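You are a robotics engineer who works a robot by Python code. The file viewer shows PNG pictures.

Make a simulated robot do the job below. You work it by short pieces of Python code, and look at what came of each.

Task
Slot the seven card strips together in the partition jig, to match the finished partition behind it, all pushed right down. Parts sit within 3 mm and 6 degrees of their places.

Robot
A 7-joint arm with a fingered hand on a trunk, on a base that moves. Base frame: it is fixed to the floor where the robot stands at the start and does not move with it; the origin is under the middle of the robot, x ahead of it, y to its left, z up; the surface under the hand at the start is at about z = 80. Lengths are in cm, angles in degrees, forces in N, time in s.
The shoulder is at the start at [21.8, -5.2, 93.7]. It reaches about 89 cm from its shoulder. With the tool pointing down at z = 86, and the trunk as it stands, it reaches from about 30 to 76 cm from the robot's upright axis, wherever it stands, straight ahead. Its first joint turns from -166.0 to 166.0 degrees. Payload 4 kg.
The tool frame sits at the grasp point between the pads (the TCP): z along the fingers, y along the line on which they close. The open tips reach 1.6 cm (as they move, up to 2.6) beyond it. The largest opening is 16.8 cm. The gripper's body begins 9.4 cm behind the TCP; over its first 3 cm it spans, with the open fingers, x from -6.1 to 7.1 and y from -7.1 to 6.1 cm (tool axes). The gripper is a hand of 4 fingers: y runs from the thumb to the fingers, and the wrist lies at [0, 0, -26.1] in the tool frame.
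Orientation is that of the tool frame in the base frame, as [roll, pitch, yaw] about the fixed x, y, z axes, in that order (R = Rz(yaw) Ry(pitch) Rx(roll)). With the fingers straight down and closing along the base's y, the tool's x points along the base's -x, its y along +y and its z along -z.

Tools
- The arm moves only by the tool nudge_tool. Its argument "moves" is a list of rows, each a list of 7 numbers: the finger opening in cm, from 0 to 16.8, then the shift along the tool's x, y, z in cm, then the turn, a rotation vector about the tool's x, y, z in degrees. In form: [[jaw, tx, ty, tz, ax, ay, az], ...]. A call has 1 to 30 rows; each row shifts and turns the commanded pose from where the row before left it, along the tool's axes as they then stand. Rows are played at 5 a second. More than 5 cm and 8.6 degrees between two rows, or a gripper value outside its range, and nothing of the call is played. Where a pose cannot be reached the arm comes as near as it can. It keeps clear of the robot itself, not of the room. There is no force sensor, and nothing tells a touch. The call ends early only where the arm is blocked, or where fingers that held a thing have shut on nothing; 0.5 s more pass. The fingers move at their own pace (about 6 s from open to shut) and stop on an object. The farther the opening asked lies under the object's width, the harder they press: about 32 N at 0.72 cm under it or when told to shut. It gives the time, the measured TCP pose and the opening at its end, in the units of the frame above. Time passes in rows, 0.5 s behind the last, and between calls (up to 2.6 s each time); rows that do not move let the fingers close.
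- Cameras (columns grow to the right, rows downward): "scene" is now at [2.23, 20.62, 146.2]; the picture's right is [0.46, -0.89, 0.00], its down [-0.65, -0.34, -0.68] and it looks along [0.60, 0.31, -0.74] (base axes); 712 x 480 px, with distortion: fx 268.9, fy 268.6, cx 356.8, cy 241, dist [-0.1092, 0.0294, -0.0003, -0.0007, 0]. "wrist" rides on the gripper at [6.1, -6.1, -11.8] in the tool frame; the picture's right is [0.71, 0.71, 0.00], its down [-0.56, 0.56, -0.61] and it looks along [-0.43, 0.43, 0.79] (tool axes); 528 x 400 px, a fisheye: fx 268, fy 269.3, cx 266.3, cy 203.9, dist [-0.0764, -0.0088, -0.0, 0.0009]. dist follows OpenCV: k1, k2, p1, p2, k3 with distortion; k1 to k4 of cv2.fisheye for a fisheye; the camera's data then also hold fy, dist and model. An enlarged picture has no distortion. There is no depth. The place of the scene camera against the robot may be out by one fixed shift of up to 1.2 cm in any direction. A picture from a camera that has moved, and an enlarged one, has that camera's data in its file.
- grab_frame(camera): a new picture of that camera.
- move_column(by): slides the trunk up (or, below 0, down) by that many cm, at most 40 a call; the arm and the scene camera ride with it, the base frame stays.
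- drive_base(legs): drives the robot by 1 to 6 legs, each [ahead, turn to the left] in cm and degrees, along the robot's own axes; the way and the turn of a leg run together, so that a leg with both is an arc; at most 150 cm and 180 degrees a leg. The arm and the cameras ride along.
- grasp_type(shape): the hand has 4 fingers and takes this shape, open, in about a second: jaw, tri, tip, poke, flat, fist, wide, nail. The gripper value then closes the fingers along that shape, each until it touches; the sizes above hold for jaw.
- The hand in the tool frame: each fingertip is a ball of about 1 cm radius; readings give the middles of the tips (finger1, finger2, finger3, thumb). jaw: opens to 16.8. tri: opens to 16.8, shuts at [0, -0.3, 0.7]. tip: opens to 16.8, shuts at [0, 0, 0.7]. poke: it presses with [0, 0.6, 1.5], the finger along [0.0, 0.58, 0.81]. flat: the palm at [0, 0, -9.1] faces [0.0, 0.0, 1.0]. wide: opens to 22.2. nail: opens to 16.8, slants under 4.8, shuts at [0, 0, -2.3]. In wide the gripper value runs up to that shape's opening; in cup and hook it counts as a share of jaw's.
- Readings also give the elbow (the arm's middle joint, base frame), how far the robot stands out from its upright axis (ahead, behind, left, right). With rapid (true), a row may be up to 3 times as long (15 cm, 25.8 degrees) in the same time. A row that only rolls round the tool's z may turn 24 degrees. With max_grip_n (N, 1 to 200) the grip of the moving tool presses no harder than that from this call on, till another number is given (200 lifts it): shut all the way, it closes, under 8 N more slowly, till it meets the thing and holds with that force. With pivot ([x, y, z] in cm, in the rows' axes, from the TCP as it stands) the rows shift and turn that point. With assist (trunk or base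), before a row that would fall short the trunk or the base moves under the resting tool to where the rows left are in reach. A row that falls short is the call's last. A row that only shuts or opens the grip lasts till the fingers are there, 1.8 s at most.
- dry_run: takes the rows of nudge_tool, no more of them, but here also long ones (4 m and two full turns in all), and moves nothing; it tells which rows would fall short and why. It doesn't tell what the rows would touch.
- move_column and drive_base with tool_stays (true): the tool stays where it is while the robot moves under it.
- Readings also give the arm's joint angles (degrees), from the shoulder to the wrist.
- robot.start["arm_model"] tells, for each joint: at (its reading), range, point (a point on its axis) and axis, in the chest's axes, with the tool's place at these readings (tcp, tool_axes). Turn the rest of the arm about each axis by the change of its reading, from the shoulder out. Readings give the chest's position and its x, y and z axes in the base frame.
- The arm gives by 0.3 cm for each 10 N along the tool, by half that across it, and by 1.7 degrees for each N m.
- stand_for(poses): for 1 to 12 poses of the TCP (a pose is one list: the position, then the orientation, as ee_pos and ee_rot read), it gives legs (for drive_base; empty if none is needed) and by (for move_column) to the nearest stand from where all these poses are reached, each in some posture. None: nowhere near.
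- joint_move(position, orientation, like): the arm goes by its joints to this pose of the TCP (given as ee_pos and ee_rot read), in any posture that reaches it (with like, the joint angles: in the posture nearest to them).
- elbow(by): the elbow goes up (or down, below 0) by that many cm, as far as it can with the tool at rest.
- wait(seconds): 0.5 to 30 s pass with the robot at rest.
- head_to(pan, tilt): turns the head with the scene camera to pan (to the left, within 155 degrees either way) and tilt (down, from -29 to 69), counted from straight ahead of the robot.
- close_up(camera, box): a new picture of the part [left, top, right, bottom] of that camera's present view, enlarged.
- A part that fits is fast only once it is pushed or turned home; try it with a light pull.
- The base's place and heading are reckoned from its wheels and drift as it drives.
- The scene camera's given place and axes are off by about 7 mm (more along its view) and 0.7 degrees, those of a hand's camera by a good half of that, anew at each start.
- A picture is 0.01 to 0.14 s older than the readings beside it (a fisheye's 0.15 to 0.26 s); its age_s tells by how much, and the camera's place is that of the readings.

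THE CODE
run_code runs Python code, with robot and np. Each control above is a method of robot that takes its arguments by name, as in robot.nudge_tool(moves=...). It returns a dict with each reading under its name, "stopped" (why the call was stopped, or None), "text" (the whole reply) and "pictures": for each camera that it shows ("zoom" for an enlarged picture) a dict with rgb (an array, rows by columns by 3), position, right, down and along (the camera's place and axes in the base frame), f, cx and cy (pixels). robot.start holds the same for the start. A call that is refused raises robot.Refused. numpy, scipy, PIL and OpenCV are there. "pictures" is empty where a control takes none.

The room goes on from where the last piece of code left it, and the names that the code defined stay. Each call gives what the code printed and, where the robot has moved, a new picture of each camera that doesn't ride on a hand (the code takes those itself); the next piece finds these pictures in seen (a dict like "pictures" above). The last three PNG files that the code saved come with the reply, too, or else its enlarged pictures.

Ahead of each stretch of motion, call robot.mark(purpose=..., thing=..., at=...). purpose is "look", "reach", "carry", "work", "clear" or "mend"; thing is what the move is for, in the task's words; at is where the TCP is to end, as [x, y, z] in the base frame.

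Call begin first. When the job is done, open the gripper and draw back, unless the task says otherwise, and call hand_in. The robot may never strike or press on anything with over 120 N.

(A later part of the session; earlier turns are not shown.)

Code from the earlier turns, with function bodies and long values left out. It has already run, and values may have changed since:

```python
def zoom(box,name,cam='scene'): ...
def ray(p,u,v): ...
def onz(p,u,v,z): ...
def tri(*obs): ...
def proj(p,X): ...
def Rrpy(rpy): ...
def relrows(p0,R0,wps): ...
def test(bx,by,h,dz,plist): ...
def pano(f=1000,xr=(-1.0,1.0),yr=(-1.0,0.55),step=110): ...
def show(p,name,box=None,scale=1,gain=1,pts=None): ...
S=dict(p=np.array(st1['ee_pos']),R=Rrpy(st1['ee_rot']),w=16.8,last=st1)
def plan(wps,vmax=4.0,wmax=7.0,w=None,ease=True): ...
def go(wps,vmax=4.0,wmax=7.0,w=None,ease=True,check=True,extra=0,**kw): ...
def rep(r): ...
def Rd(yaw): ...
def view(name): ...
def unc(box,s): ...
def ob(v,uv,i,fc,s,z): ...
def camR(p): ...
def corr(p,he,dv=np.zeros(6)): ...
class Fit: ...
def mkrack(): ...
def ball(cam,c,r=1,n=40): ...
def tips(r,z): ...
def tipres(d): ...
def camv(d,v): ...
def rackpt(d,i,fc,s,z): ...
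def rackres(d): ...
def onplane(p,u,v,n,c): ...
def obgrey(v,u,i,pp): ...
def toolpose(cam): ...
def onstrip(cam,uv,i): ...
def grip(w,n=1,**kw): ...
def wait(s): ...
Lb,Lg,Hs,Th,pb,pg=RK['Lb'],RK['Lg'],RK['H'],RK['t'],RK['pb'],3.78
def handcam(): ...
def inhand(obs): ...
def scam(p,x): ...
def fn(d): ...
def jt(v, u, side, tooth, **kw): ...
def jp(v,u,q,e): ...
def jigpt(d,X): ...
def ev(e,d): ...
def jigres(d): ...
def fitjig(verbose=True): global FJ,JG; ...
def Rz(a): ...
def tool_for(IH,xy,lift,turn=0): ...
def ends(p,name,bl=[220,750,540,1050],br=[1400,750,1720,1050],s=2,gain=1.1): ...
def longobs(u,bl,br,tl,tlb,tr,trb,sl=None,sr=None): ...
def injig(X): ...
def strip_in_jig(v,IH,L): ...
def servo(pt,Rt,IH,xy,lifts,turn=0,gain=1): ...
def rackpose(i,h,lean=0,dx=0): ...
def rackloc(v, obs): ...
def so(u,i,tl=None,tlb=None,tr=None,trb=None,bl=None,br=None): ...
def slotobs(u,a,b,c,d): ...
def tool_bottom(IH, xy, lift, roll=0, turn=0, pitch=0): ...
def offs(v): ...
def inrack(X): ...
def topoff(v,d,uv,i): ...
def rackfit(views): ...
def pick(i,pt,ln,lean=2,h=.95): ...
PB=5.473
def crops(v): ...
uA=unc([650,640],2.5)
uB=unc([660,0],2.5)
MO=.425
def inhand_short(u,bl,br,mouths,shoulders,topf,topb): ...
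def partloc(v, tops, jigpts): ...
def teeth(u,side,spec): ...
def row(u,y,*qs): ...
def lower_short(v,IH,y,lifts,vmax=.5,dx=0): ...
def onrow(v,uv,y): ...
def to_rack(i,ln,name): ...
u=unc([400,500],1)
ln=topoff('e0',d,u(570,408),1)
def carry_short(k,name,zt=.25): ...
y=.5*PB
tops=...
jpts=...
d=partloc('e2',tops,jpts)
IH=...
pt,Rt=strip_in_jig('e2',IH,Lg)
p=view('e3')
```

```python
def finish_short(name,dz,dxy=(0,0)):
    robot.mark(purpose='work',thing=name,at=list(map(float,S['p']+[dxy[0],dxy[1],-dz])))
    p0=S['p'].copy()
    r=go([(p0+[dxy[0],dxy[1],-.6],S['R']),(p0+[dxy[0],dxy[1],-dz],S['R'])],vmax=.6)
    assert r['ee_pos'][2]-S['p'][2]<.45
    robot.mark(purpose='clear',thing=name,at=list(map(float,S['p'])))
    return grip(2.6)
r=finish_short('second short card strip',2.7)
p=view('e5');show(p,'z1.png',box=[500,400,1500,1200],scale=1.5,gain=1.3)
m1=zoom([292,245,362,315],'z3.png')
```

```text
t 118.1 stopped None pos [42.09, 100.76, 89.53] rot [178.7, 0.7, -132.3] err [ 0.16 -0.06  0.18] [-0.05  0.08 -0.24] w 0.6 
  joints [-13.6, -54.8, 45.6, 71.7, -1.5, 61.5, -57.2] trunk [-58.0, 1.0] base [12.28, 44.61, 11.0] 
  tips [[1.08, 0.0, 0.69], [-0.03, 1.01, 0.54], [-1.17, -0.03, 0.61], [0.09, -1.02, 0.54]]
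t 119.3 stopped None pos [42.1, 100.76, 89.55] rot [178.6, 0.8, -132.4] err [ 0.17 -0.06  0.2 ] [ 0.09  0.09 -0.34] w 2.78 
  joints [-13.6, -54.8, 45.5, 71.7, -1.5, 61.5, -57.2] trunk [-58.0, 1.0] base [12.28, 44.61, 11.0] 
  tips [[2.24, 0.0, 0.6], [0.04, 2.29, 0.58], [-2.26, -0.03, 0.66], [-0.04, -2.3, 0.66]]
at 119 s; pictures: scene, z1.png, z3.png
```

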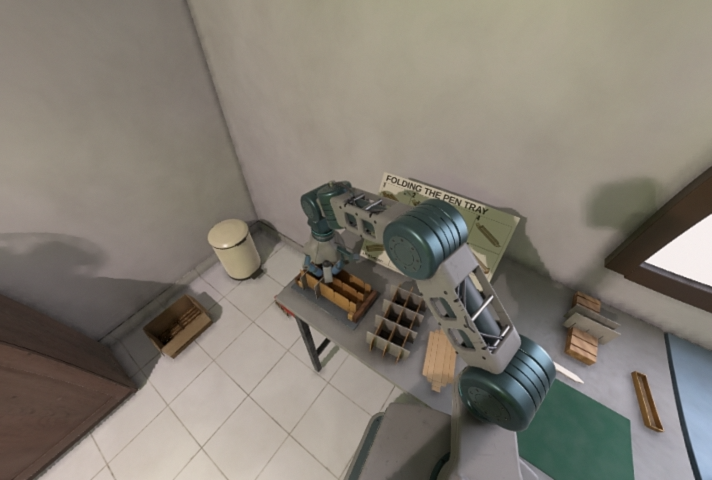

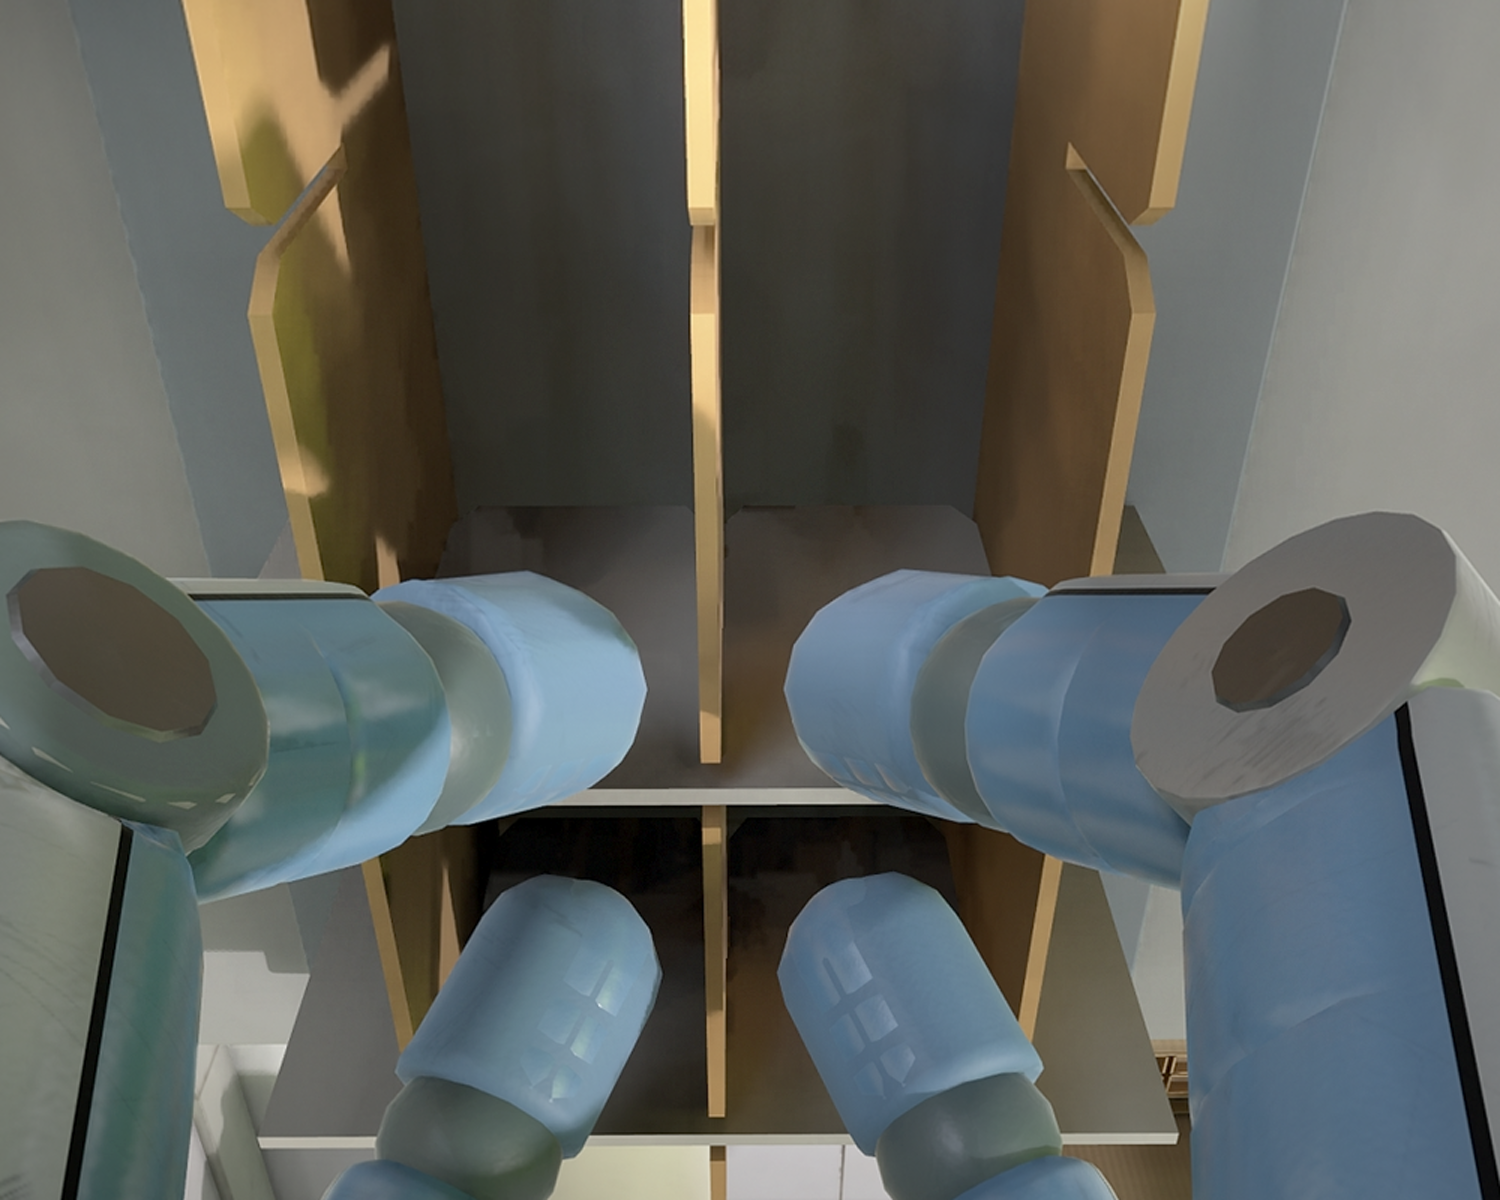

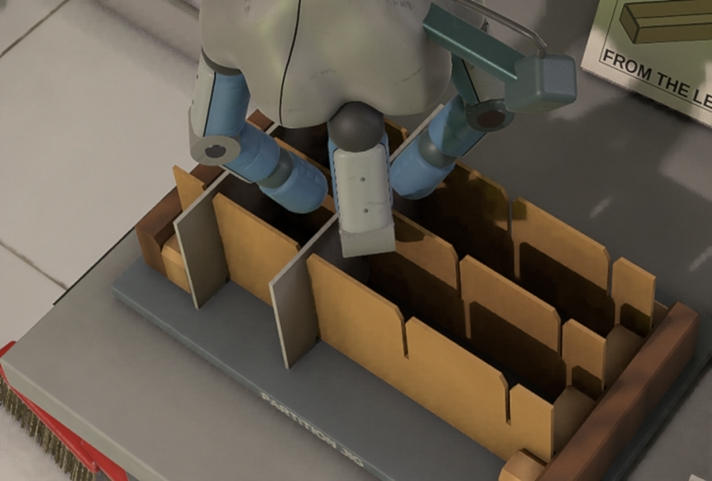

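```python
u=unc([500,400],1.5);y=.5*PB
tops=row(u,y-PB-MO,(237,208),(701,208),(1161,208))+row(u,y-PB+MO,(260,316),(702,313),(1143,313))+row(u,y-MO,None,(710,762),None)+row(u,y+PB-MO,None,(716,1116),None)
d=partloc('e5',tops,[])
zz=onrow('e5',u(660,788),y-Th/2);print('top',zz,'bottom',onrow('e5',u(1134,505),y-Th/2),'first',onrow('e5',u(257,1137),y+PB-Th/2),onrow('e5',u(1178,1132),y+PB-Th/2))
assert abs(zz[2]-Hs)<.12
r=to_rack(2,0,'third short card strip')
p=view('f0');show(p,'z1.png',box=[400,500,1600,1250],gain=1.3)
```

```text
{'v': array([ 0.07, -0.05, -0.01,  0.01,  0.01, -0.01]), 'lean': array([-0.01, -0.01, -0.02]), 'dy': array([-0.  , -0.  ,  0.01])} sd [0.08 0.02 0.03 0.11 0.12 0.07] res 0.7512745286551307
top [0.52 2.63 6.91] bottom [-5.99  2.63 -0.04] first [5.92 8.1  6.92] [-6.01  8.1   6.93]
t 124.2 stopped None pos [74.69, 29.17, 90.8] rot [179.8, -0.3, 137.7] err [ 0.15 -0.18  0.2 ] [ 0.35  0.09 -0.04] w 2.69 
  joints [50.5, -31.7, 34.5, 87.8, -0.3, 57.8, -55.3] trunk [-58.0, 1.0] base [12.28, 44.61, 11.0] 
  tips [[2.24, 0.0, 0.6], [0.0, 2.18, 0.64], [-2.26, -0.03, 0.66], [-0.04, -2.3, 0.66]]
at 124 s; pictures: scene, z1.png
```

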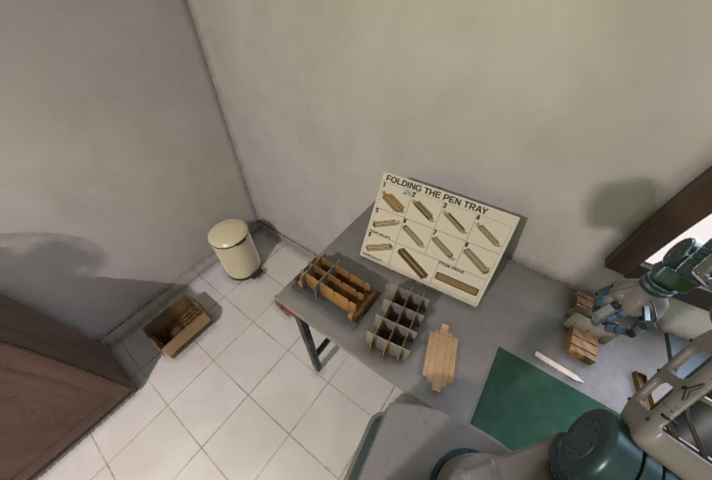

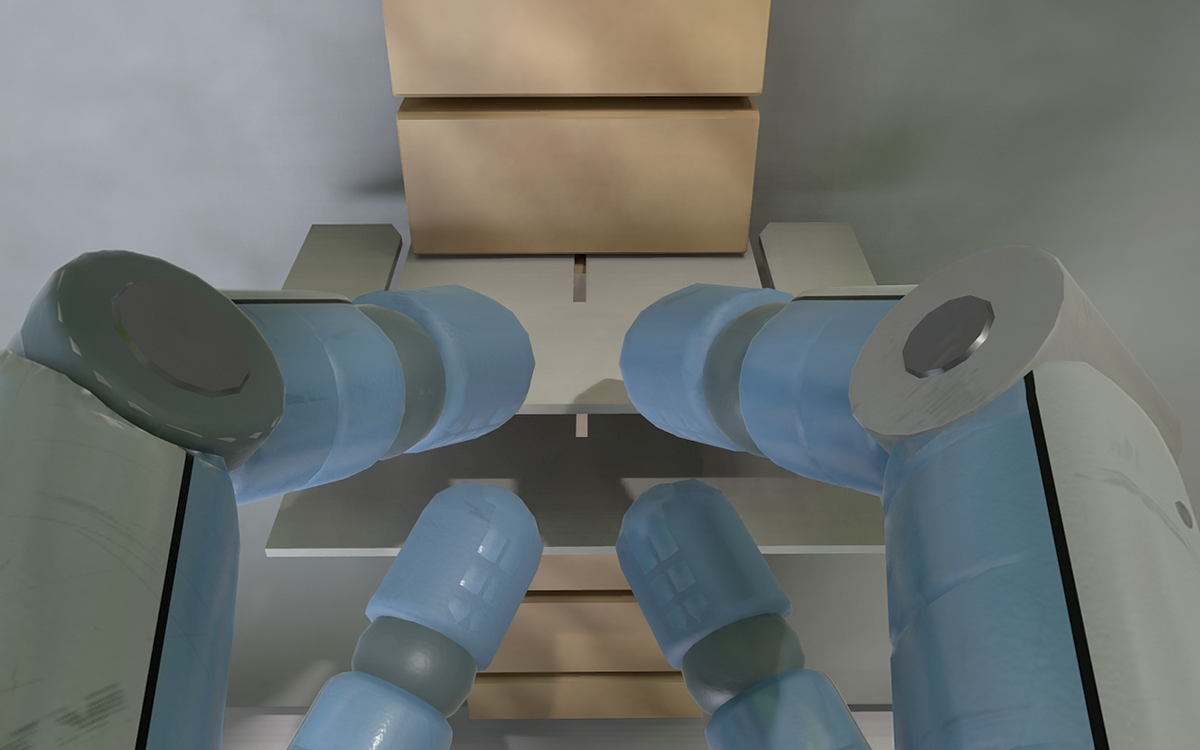

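```python
u=unc([400,500],1)
pt,Rt,d=rackloc('f0',so(u,2,bl=(312,225),br=(851,223))+so(u,3,tl=(265,549),tlb=(267,557))+[(u(579,302),2,-1,0,3.5),(u(582,437),3,-1,0,3.5)])
ln=topoff('f0',d,u(560,414),2);print('lean',ln);assert np.abs(d['v'][:3]).max()<.3
r=pick(2,pt,ln-.08,lean=0,h=.85)
zoom([150,100,390,300],'z1.png','wrist');
```

```text
dv [-0.08 -0.11 -0.03 -0.06  0.01 -0.  ] lean [ 0.    0.    0.24  0.31  0.   -0.    0.  ] dy [0. 0. 0. 0. 0. 0. 0.] res 0.9200302867791379 
tool [74.53 29.17 90.76] [ 0.14 -0.02  2.62] cmd [74.54 29.35 90.6 ]
lean 0.2913141413243654
shift [ 0.24 -0.01 -2.82]
t 125.6 stopped None pos [74.95, 29.12, 87.91] rot [179.8, -0.2, 137.7] err [ 0.16 -0.22  0.13] [ 0.28  0.01 -0.04] w 2.69 
  joints [50.3, -31.6, 37.8, 88.6, -0.2, 53.6, -55.3] trunk [-58.0, 1.0] base [12.28, 44.61, 11.0] 
  tips [[2.24, 0.0, 0.6], [0.0, 2.18, 0.64], [-2.26, -0.03, 0.66], [-0.04, -2.3, 0.66]]
t 127.4 stopped None pos [74.92, 29.1, 87.91] rot [179.9, -0.2, 137.7] err [ 0.13 -0.24  0.13] [ 0.21  0.08 -0.04] w 0.66 
  joints [50.3, -31.6, 37.8, 88.6, -0.1, 53.6, -55.3] trunk [-58.0, 1.0] base [12.28, 44.61, 11.0] 
  tips [[1.09, 0.03, 0.58], [-0.02, 1.08, 0.61], [-1.13, -0.04, 0.51], [-0.02, -0.96, 0.62]]
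at 127 s; pictures: scene, z1.png
```

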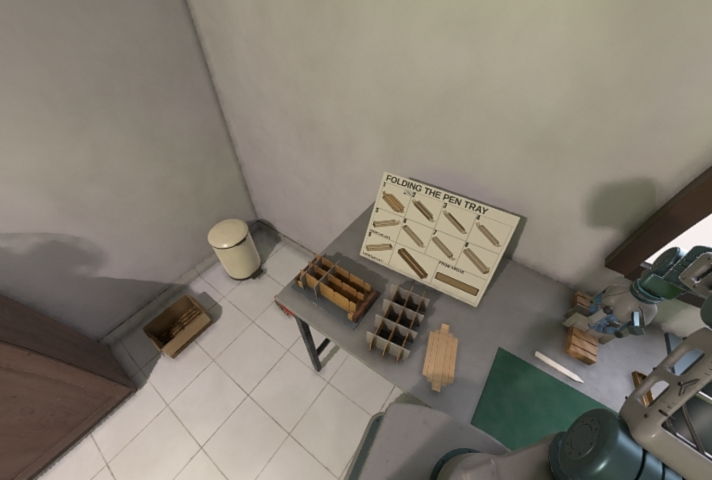

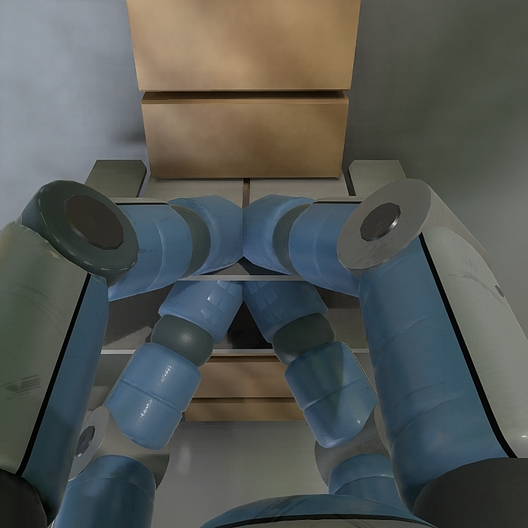

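```python
r=carry_short(2,'third short card strip')
p=view('f2');crops('f2')
```

```text
t 128.7 stopped None pos [74.32, 29.12, 92.44] rot [179.9, 0.1, 137.6] err [ 0.13 -0.22  0.16] [ 0.01 -0.14 -0.14] w 0.65 
  joints [52.3, -34.1, 32.8, 87.3, -0.2, 59.9, -54.8] trunk [-58.0, 1.0] base [12.28, 44.61, 11.0] 
  tips [[1.09, 0.03, 0.58], [-0.02, 1.08, 0.61], [-1.13, -0.04, 0.51], [-0.02, -0.96, 0.62]]
t 133.2 stopped None pos [42.4, 95.45, 95.61] rot [179.4, 0.6, -133.1] err [0.18 0.01 0.18] [ 0.05 -0.   -0.32] w 0.64 
  joints [-7.6, -60.7, 32.6, 80.5, -0.8, 66.0, -57.1] trunk [-58.0, 1.0] base [12.28, 44.61, 11.0] 
  tips [[1.09, 0.03, 0.58], [-0.02, 1.08, 0.61], [-1.13, -0.04, 0.51], [-0.02, -0.96, 0.62]]
at 133 s; pictures: scene, z1.png, z2.png
```

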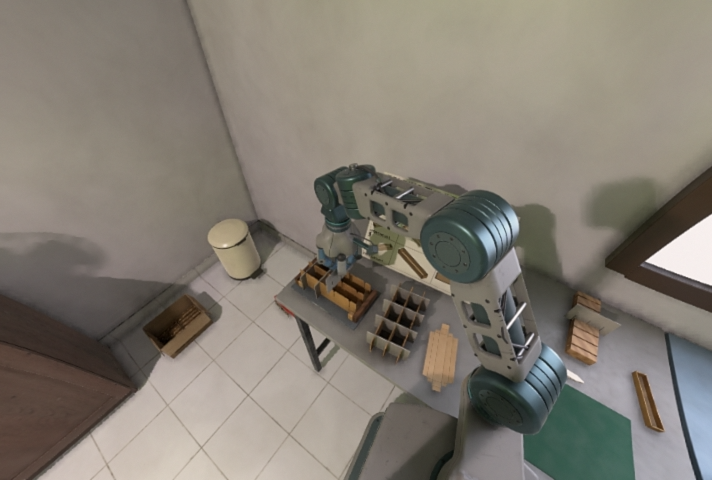

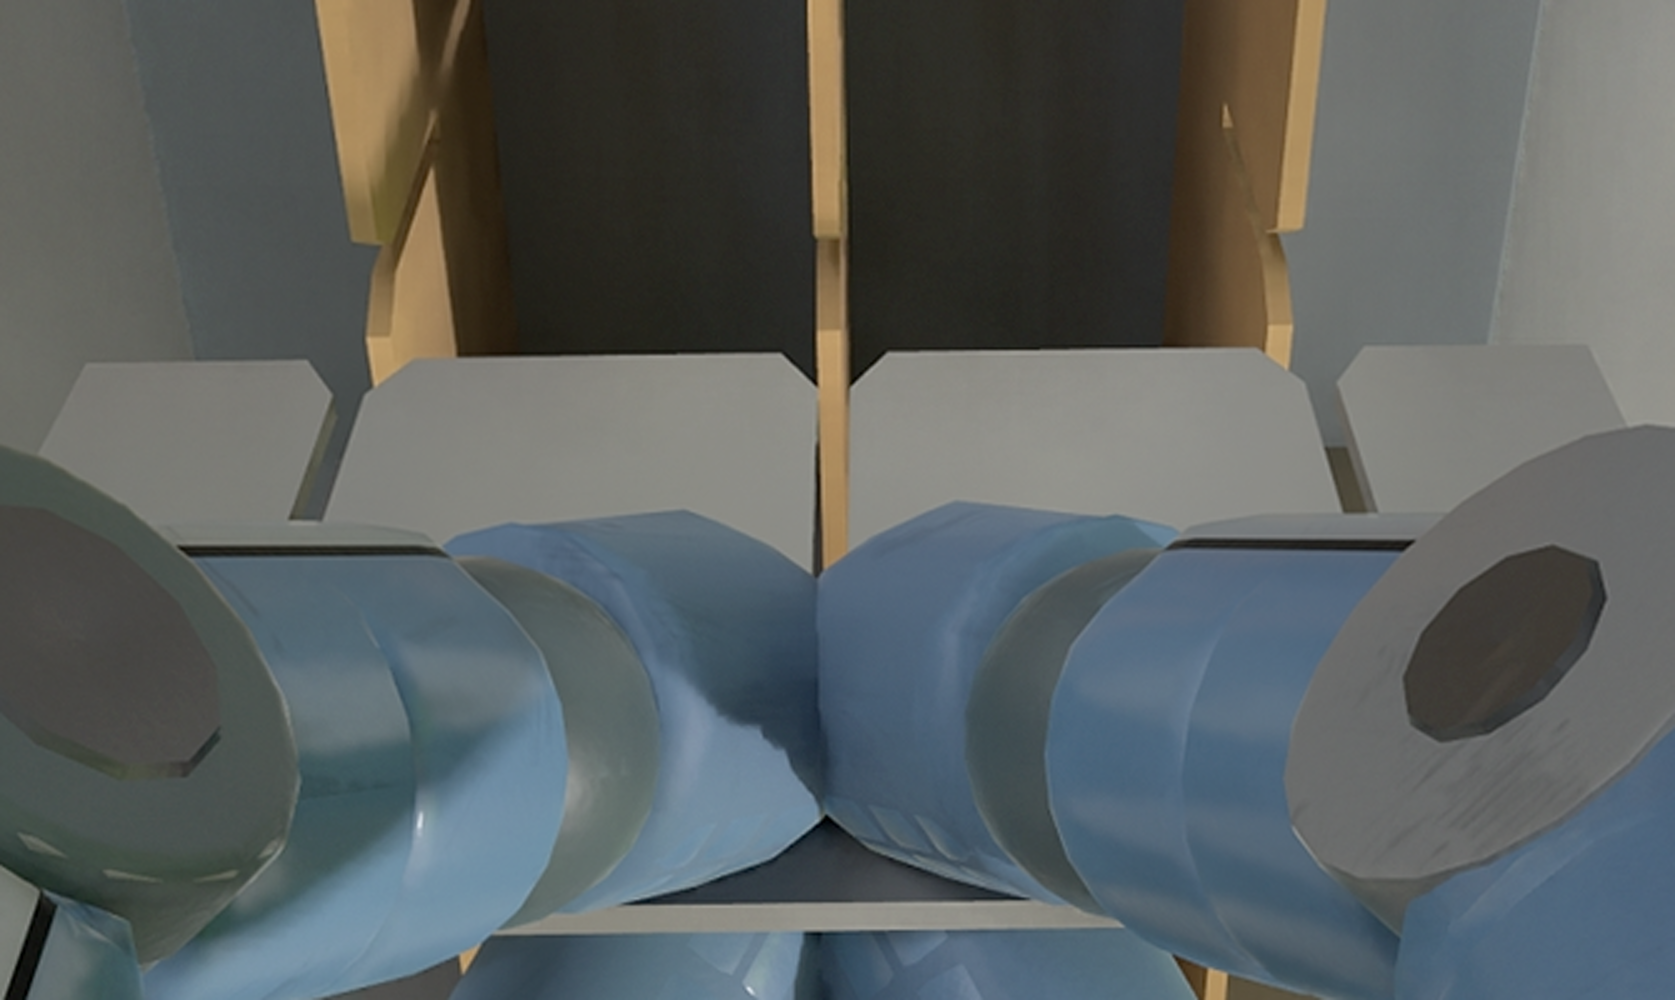

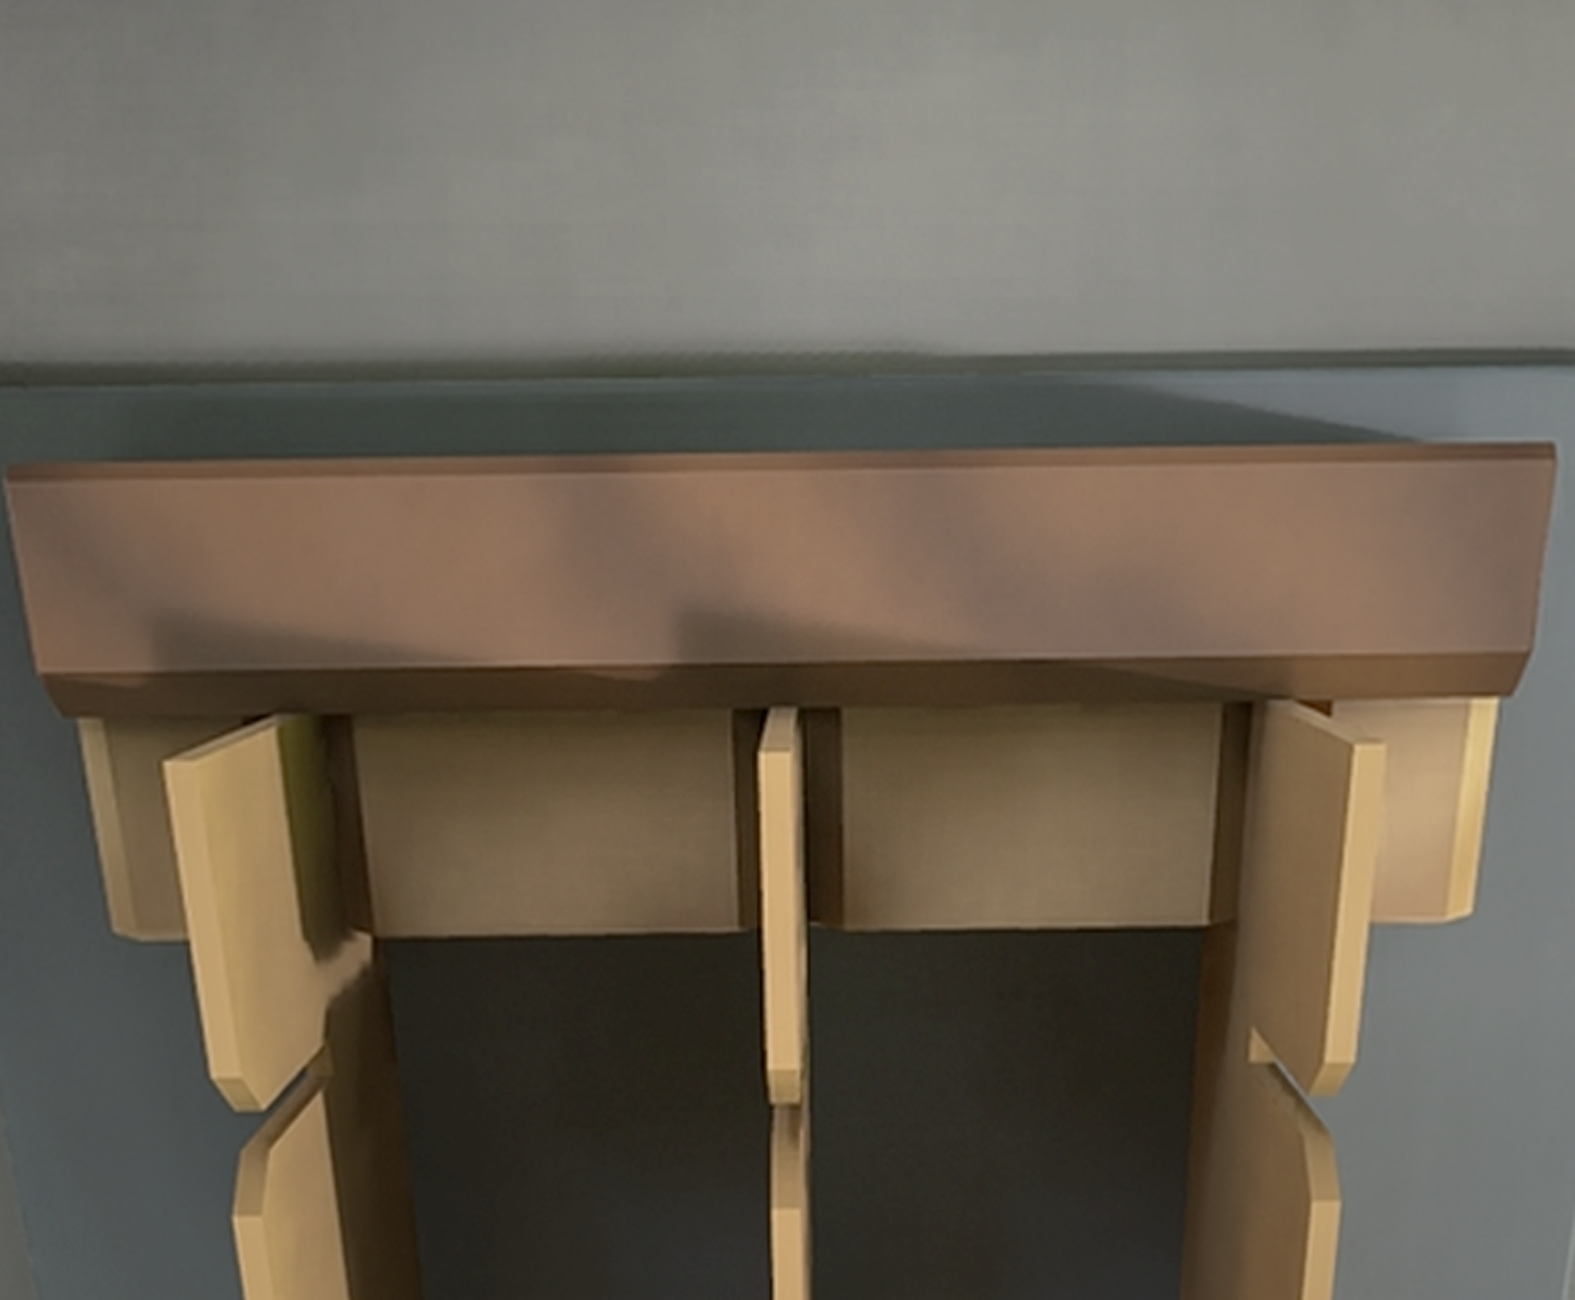

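```python
y=-.5*PB
tops=row(uB,-Lb,(179,761),(773,751),(1368,742))+row(uB,y-PB-MO,(228,1078),(783,1071),(1339,1063))+row(uB,y-PB+MO,(248,1215),(786,1208),(1324,1200))+row(uA,y-MO,(363,241),(827,236),(1290,230))+row(uA,y+MO,(378,336),(829,330),(1280,325))
jpts=[(uB(1251,1028),[-pg+Th/2,y-PB-.125,3.41]),(uA(1224,103),[-pg+Th/2,y-.125,3.41]),(uB(39,673),[JG['xe'],-JG['y1'],JG['hs']]),(uB(1532,651),[-JG['xe'],-JG['y1'],JG['hs']])]+teeth(uB,-1,{0:dict(tin=(1447,919)),1:dict(tin=(1209,923),tif=(845,928)),2:dict(tin=(739,929),tif=(374,936)),3:dict(tif=(134,939))})
d=partloc('f2',tops,jpts)
IH=inhand_short(uA,(85,363),(1588,344),[(307,360),(413,359),(781,353),(887,352),(1258,348),(1364,346)],[(333,396),(366,395),(817,387),(850,387),(1304,382),(1337,381)],[(600,905),(1030,900)],[(500,936),(1120,928)])
pt,Rt=strip_in_jig('f2',IH,Lg);print(offs('f2')[0],offs('f2')[1].as_rotvec(degrees=True))
assert np.abs((tool_bottom(IH,(0,y),7.8,turn=90)[0]-pt)).max()<.4
r=lower_short('f2',IH,y,[7.1,4.4],dx=-.04)
p=view('f3');show(p,'z1.png',box=[650,640,1320,1040],scale=2.5,gain=1.3)
```

```text
{'v': array([ 0.06,  0.05, -0.04, -0.25, -0.01, -0.01]), 'lean': array([ 0.02,  0.  , -0.01]), 'dy': array([-0.02, -0.02, -0.02])} sd [0.05 0.03 0.02 0.09 0.11 0.04] res 1.6039171339231189
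in hand [0.2  0.03 0.33 0.1  1.31 0.75] sd [0.01 0.03 0.01 0.22 0.07 0.12] max res 1.2389166841049428
corners in jig
 [[ 5.93 -2.54  7.95]
 [-6.05 -2.57  7.99]
 [ 5.96 -2.47 14.85]
 [-6.02 -2.49 14.89]]
[-0.27 -0.05 -0.18] [ 0.12 -0.1   0.33]
t 135.5 stopped None pos [42.43, 95.08, 92.04] rot [179.4, 1.2, -132.6] err [ 0.2  -0.11  0.19] [-0.14 -0.24  0.31] w 0.66 
  joints [-5.9, -62.8, 34.8, 84.4, 0.1, 59.4, -57.8] trunk [-58.0, 1.0] base [12.28, 44.61, 11.0] 
  tips [[1.09, 0.03, 0.58], [-0.02, 1.08, 0.61], [-1.13, -0.04, 0.51], [-0.02, -0.96, 0.62]]
at 135 s; pictures: scene, z1.png
```

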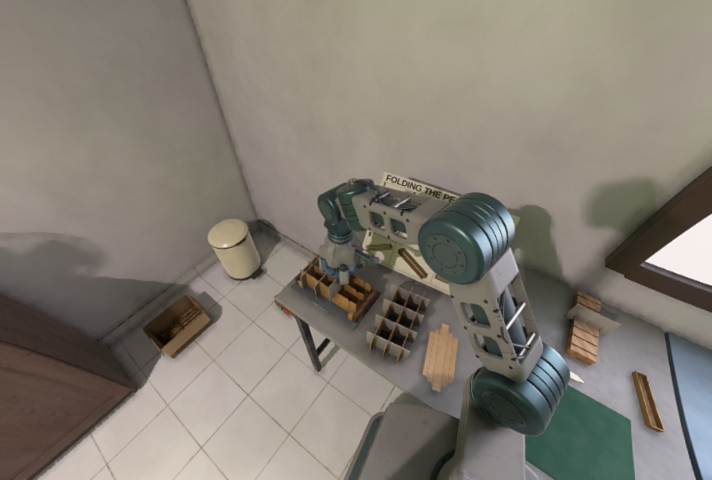

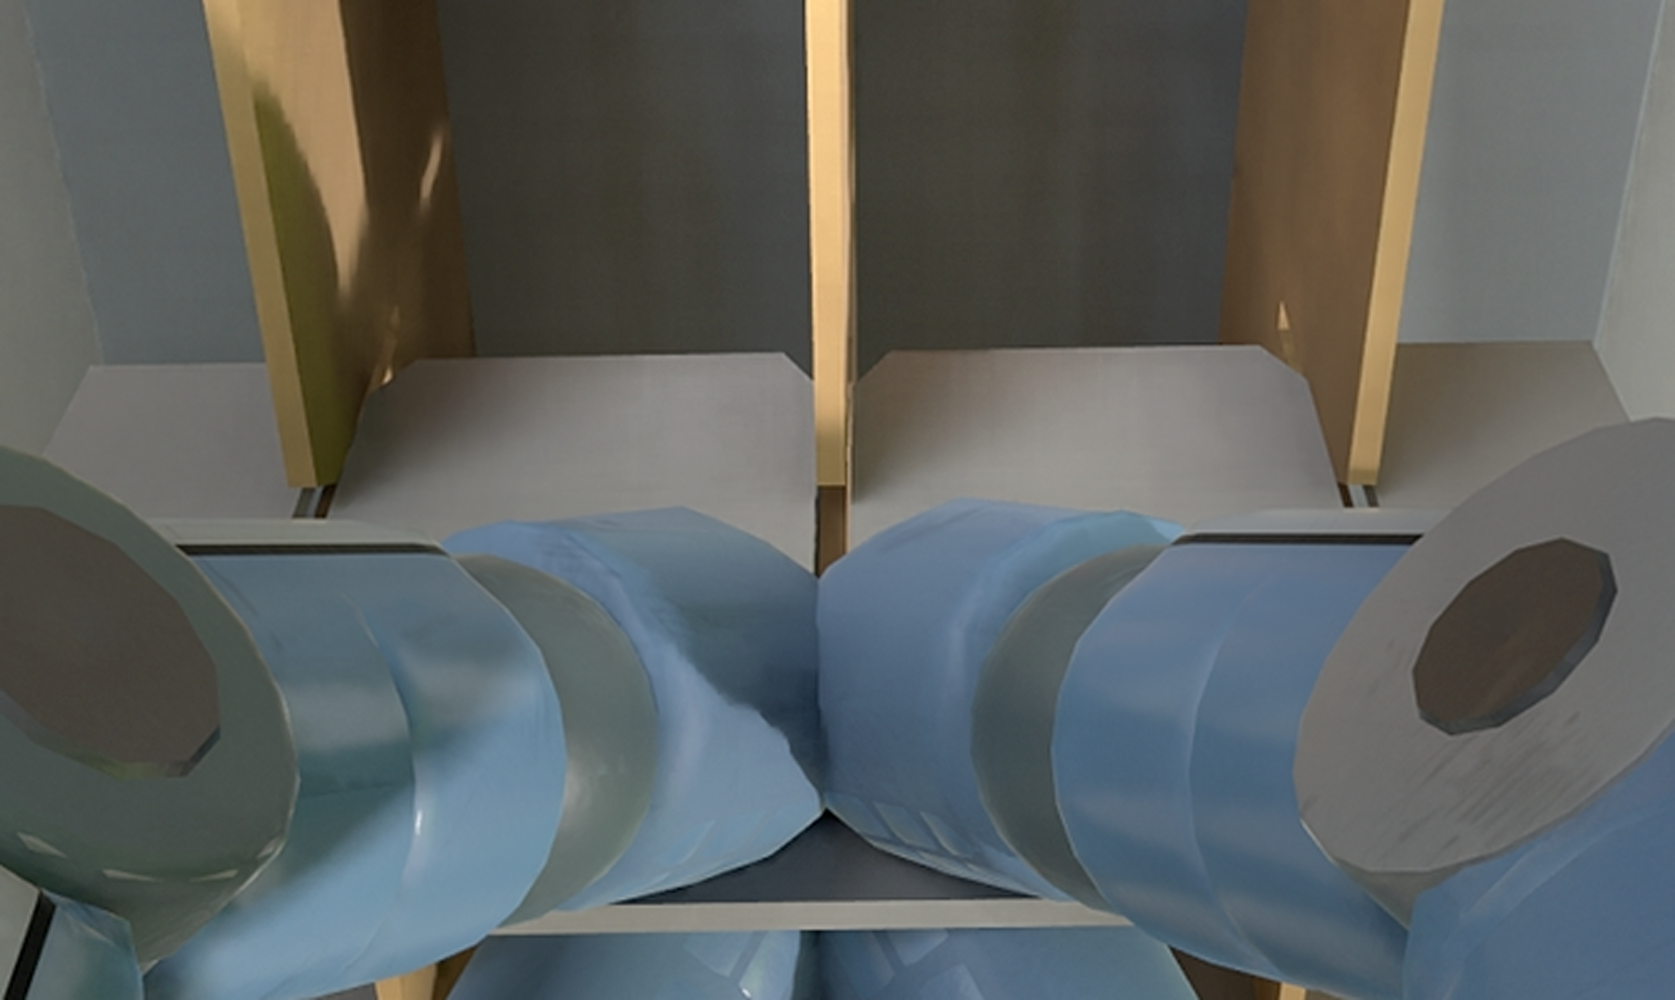

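```python
r=finish_short('third short card strip',2.5,(.03,0))
p=view('f5');show(p,'z1.png',box=[500,400,1500,1200],scale=1.5,gain=1.3)
```

```text
t 137.2 stopped None pos [42.45, 95.19, 89.6] rot [179.2, 1.2, -132.8] err [0.19 0.   0.25] [-0.01 -0.09  0.11] w 0.65 
  joints [-5.7, -63.1, 37.4, 85.6, 0.0, 55.6, -57.6] trunk [-58.0, 1.0] base [12.28, 44.61, 11.0] 
  tips [[0.95, 0.0, 0.6], [-0.02, 1.08, 0.61], [-1.13, -0.04, 0.51], [-0.06, -0.97, 0.55]]
t 138.5 stopped None pos [42.37, 95.12, 89.57] rot [179.3, 1.2, -132.7] err [ 0.11 -0.07  0.22] [-0.08 -0.17  0.21] w 2.6 
  joints [-5.7, -63.1, 37.4, 85.6, 0.1, 55.7, -57.8] trunk [-58.0, 1.0] base [12.28, 44.61, 11.0] 
  tips [[2.21, 0.01, 0.72], [-0.08, 2.36, 0.72], [-2.28, -0.01, 0.56], [-0.01, -2.38, 0.67]]
at 138 s; pictures: scene, z1.png
```

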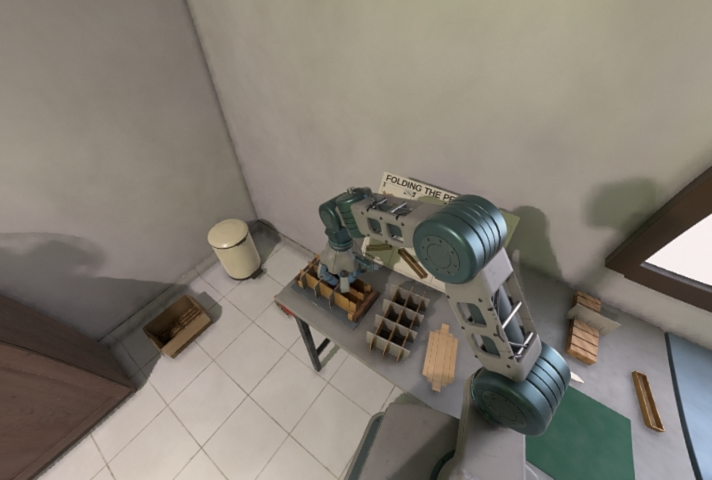

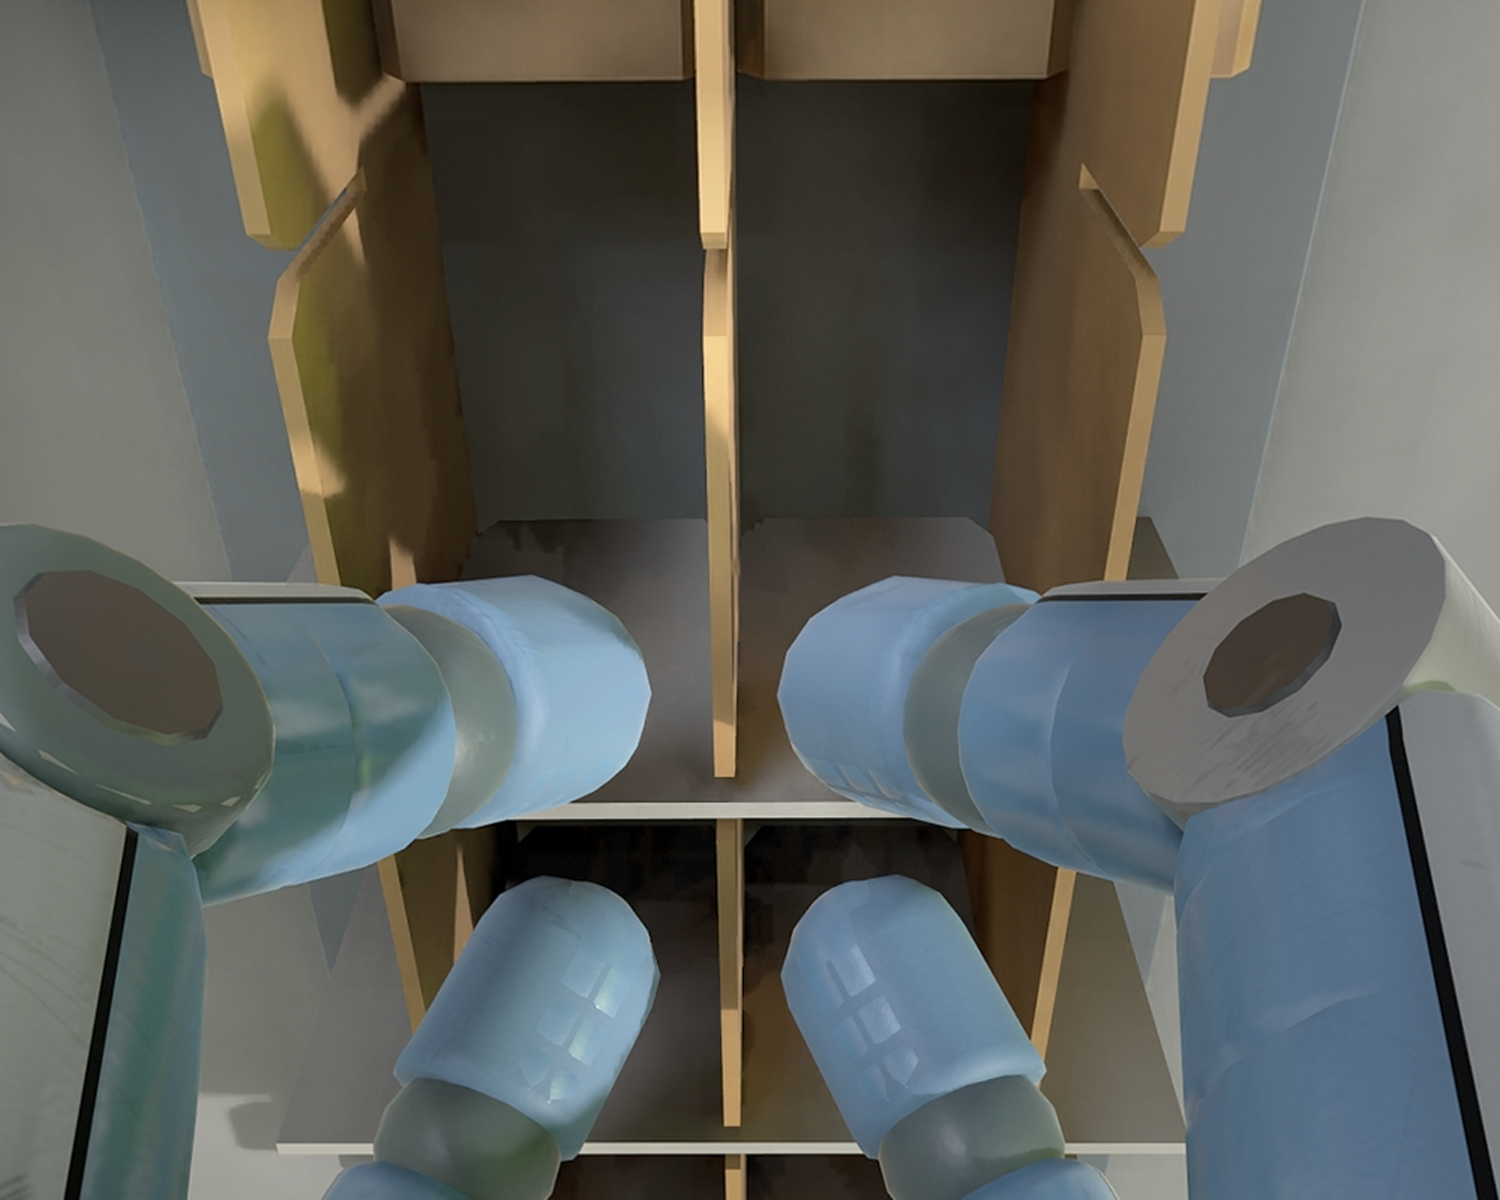

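```python
u=unc([500,400],1.5);y=-.5*PB
tops=row(u,y-PB-MO,(257,235),(713,233),(1173,231))+row(u,y-PB+MO,(280,339),(715,336),(1154,335))+row(u,y-MO,None,(724,777),None)+row(u,y+PB-MO,None,(732,1126),None)
d=partloc('f5',tops,[])
zz=onrow('f5',u(660,802),y-Th/2);print('top',zz,'bottom',onrow('f5',u(1150,517),y-Th/2))
assert abs(zz[2]-Hs)<.12
r=to_rack(3,.3,'fourth short card strip')
p=view('g0');show(p,'z1.png',box=[400,500,1600,1250],gain=1.3)
```

```text
{'v': array([ 0.04, -0.08, -0.05, -0.02, -0.01, -0.12]), 'lean': array([-0.01,  0.  , -0.01]), 'dy': array([ 0.01, -0.  , -0.  ])} sd [0.08 0.02 0.04 0.11 0.12 0.07] res 0.6854853862762411
top [ 0.7  -2.84  6.9 ] bottom [-5.97 -2.84 -0.01]
t 143.3 stopped None pos [78.29, 29.41, 90.64] rot [179.9, -0.1, 137.9] err [ 0.26 -0.11  0.04] [0.14 0.01 0.16] w 2.57 
  joints [46.5, -27.3, 40.9, 77.2, -0.4, 61.9, -55.8] trunk [-58.0, 1.0] base [12.28, 44.61, 11.0] 
  tips [[2.21, 0.01, 0.72], [-0.08, 2.36, 0.72], [-2.28, -0.01, 0.56], [-0.01, -2.38, 0.67]]
at 143 s; pictures: scene, z1.png
```

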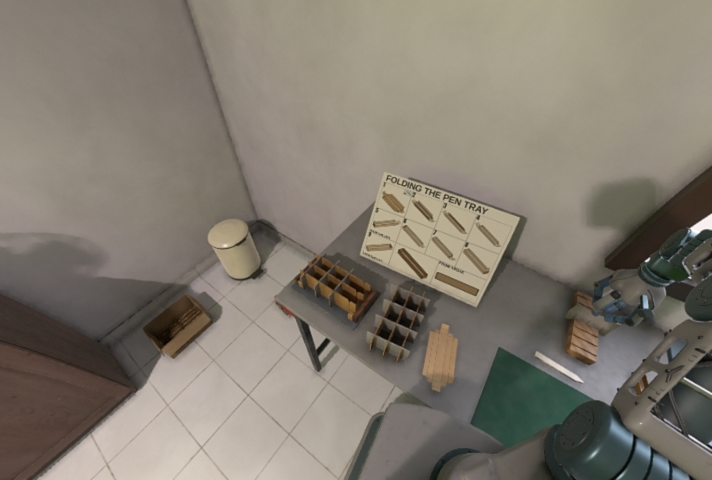

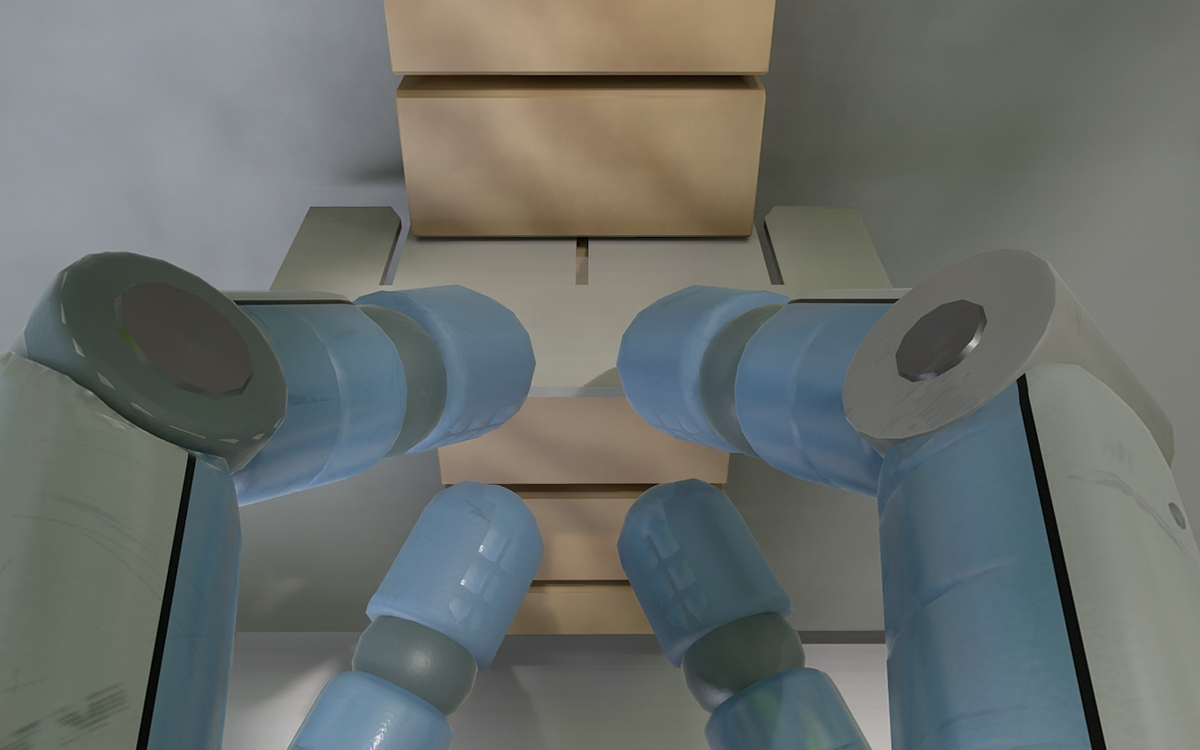

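```python
u=unc([400,500],1)
pt,Rt,d=rackloc('g0',so(u,3,bl=(310,207),br=(855,206))+[(u(581,285),3,-1,0,3.5),(u(386,285),3,-1,-pg,3.5),(u(777,285),3,-1,pg,3.5)])
ln=topoff('g0',d,u(560,397),3);print('lean',ln);assert np.abs(d['v'][:3]).max()<.3
r=pick(3,pt,ln-.05,lean=0,h=.85)
zoom([150,100,390,300],'z1.png','wrist');
```

```text
dv [-0.1  -0.23  0.1  -0.06 -0.01 -0.02] lean [ 0.   -0.   -0.    0.29  0.    0.    0.  ] dy [0.   0.   0.   0.01 0.   0.   0.  ] res 0.6542312702970321 
tool [78.11 29.31 90.72] [ 0.15 -0.15  2.84] cmd [78.03 29.52 90.6 ]
lean 0.31681680471694484
shift [-0.11  0.   -2.77]
t 144.5 stopped None pos [77.96, 29.31, 87.84] rot [179.9, -0.1, 137.9] err [ 0.04 -0.21  0.02] [0.14 0.01 0.16] w 2.57 
  joints [46.8, -27.7, 43.2, 79.1, -0.2, 57.6, -55.9] trunk [-58.0, 1.0] base [12.28, 44.61, 11.0] 
  tips [[2.21, 0.01, 0.72], [-0.08, 2.36, 0.72], [-2.28, -0.01, 0.56], [-0.01, -2.38, 0.67]]
t 146.1 stopped None pos [77.93, 29.3, 87.81] rot [179.9, -0.1, 137.9] err [ 0.01 -0.22 -0.01] [0.14 0.01 0.16] w 0.33 
  joints [46.8, -27.6, 43.2, 79.2, -0.2, 57.6, -55.9] trunk [-58.0, 1.0] base [12.28, 44.61, 11.0] 
  tips [[1.08, 0.02, 0.69], [-0.02, 1.03, 0.62], [-1.09, 0.01, 0.64], [-0.04, -0.98, 0.69]]
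at 146 s; pictures: scene, z1.png
```

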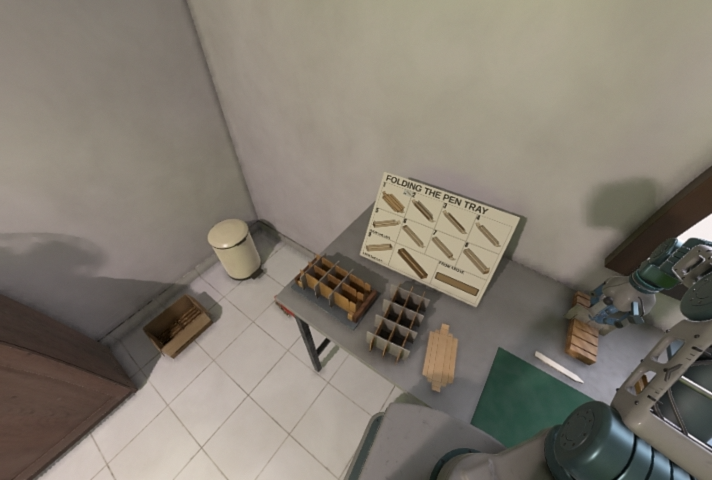

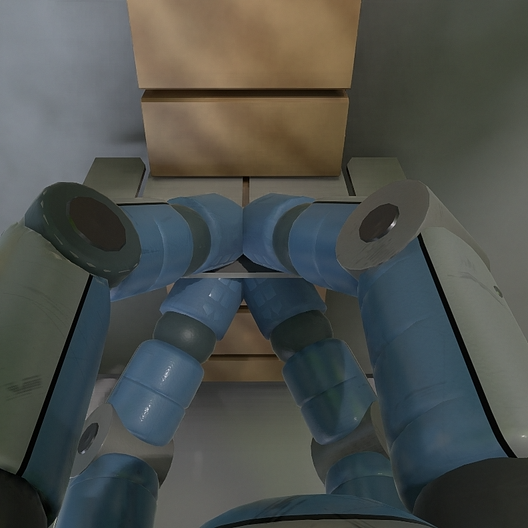

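```python
y=-1.5*PB
tp,tR=tool_bottom(np.array([.18,0,.25,0,1.2,.3]),(0,y),7.8,turn=90);tp=tp+[-.25,.05,-.12]
robot.mark(purpose='carry',thing='fourth short card strip',at=list(map(float,tp-[0,0,5.8])))
p0=S['p'].copy();R0=S['R']
r=go([(p0+[0,0,2.2],R0),(p0+[-.6,0,4.5],R0)],vmax=1.5)
assert .12<r['width']<1.6 and not r['stopped']
r=go([(p0+[-7,7,9],Rz(6)*R0),([51,58,98],Rd(178)),(tp+[1,-8,2.3],Rz(-4)*tR),(tp,tR)],vmax=4)
p=view('g2');crops('g2');show(p,'z2.png',box=[600,400,1370,900],scale=2,gain=1.3)
```

```text
t 147.4 stopped None pos [77.48, 29.28, 92.41] rot [179.9, 0.0, 137.9] err [ 0.16 -0.24  0.09] [ 0.07 -0.07  0.16] w 0.33 
  joints [48.7, -30.1, 38.3, 78.1, -0.3, 63.5, -55.3] trunk [-58.0, 1.0] base [12.28, 44.61, 11.0] 
  tips [[1.08, 0.02, 0.69], [-0.02, 1.03, 0.62], [-1.09, 0.01, 0.64], [-0.04, -0.98, 0.69]]
t 151.7 stopped None pos [42.51, 89.58, 95.64] rot [179.3, 0.9, -133.2] err [ 0.   -0.26  0.25] [-0.06 -0.15 -0.42] w 0.31 
  joints [0.0, -68.0, 24.5, 93.6, -0.3, 60.7, -57.9] trunk [-58.0, 1.0] base [12.28, 44.61, 11.0] 
  tips [[1.03, 0.0, 0.65], [0.0, 1.18, 0.72], [-1.09, 0.01, 0.64], [-0.04, -0.98, 0.69]]
at 152 s; pictures: scene, z1.png, z2.png
```

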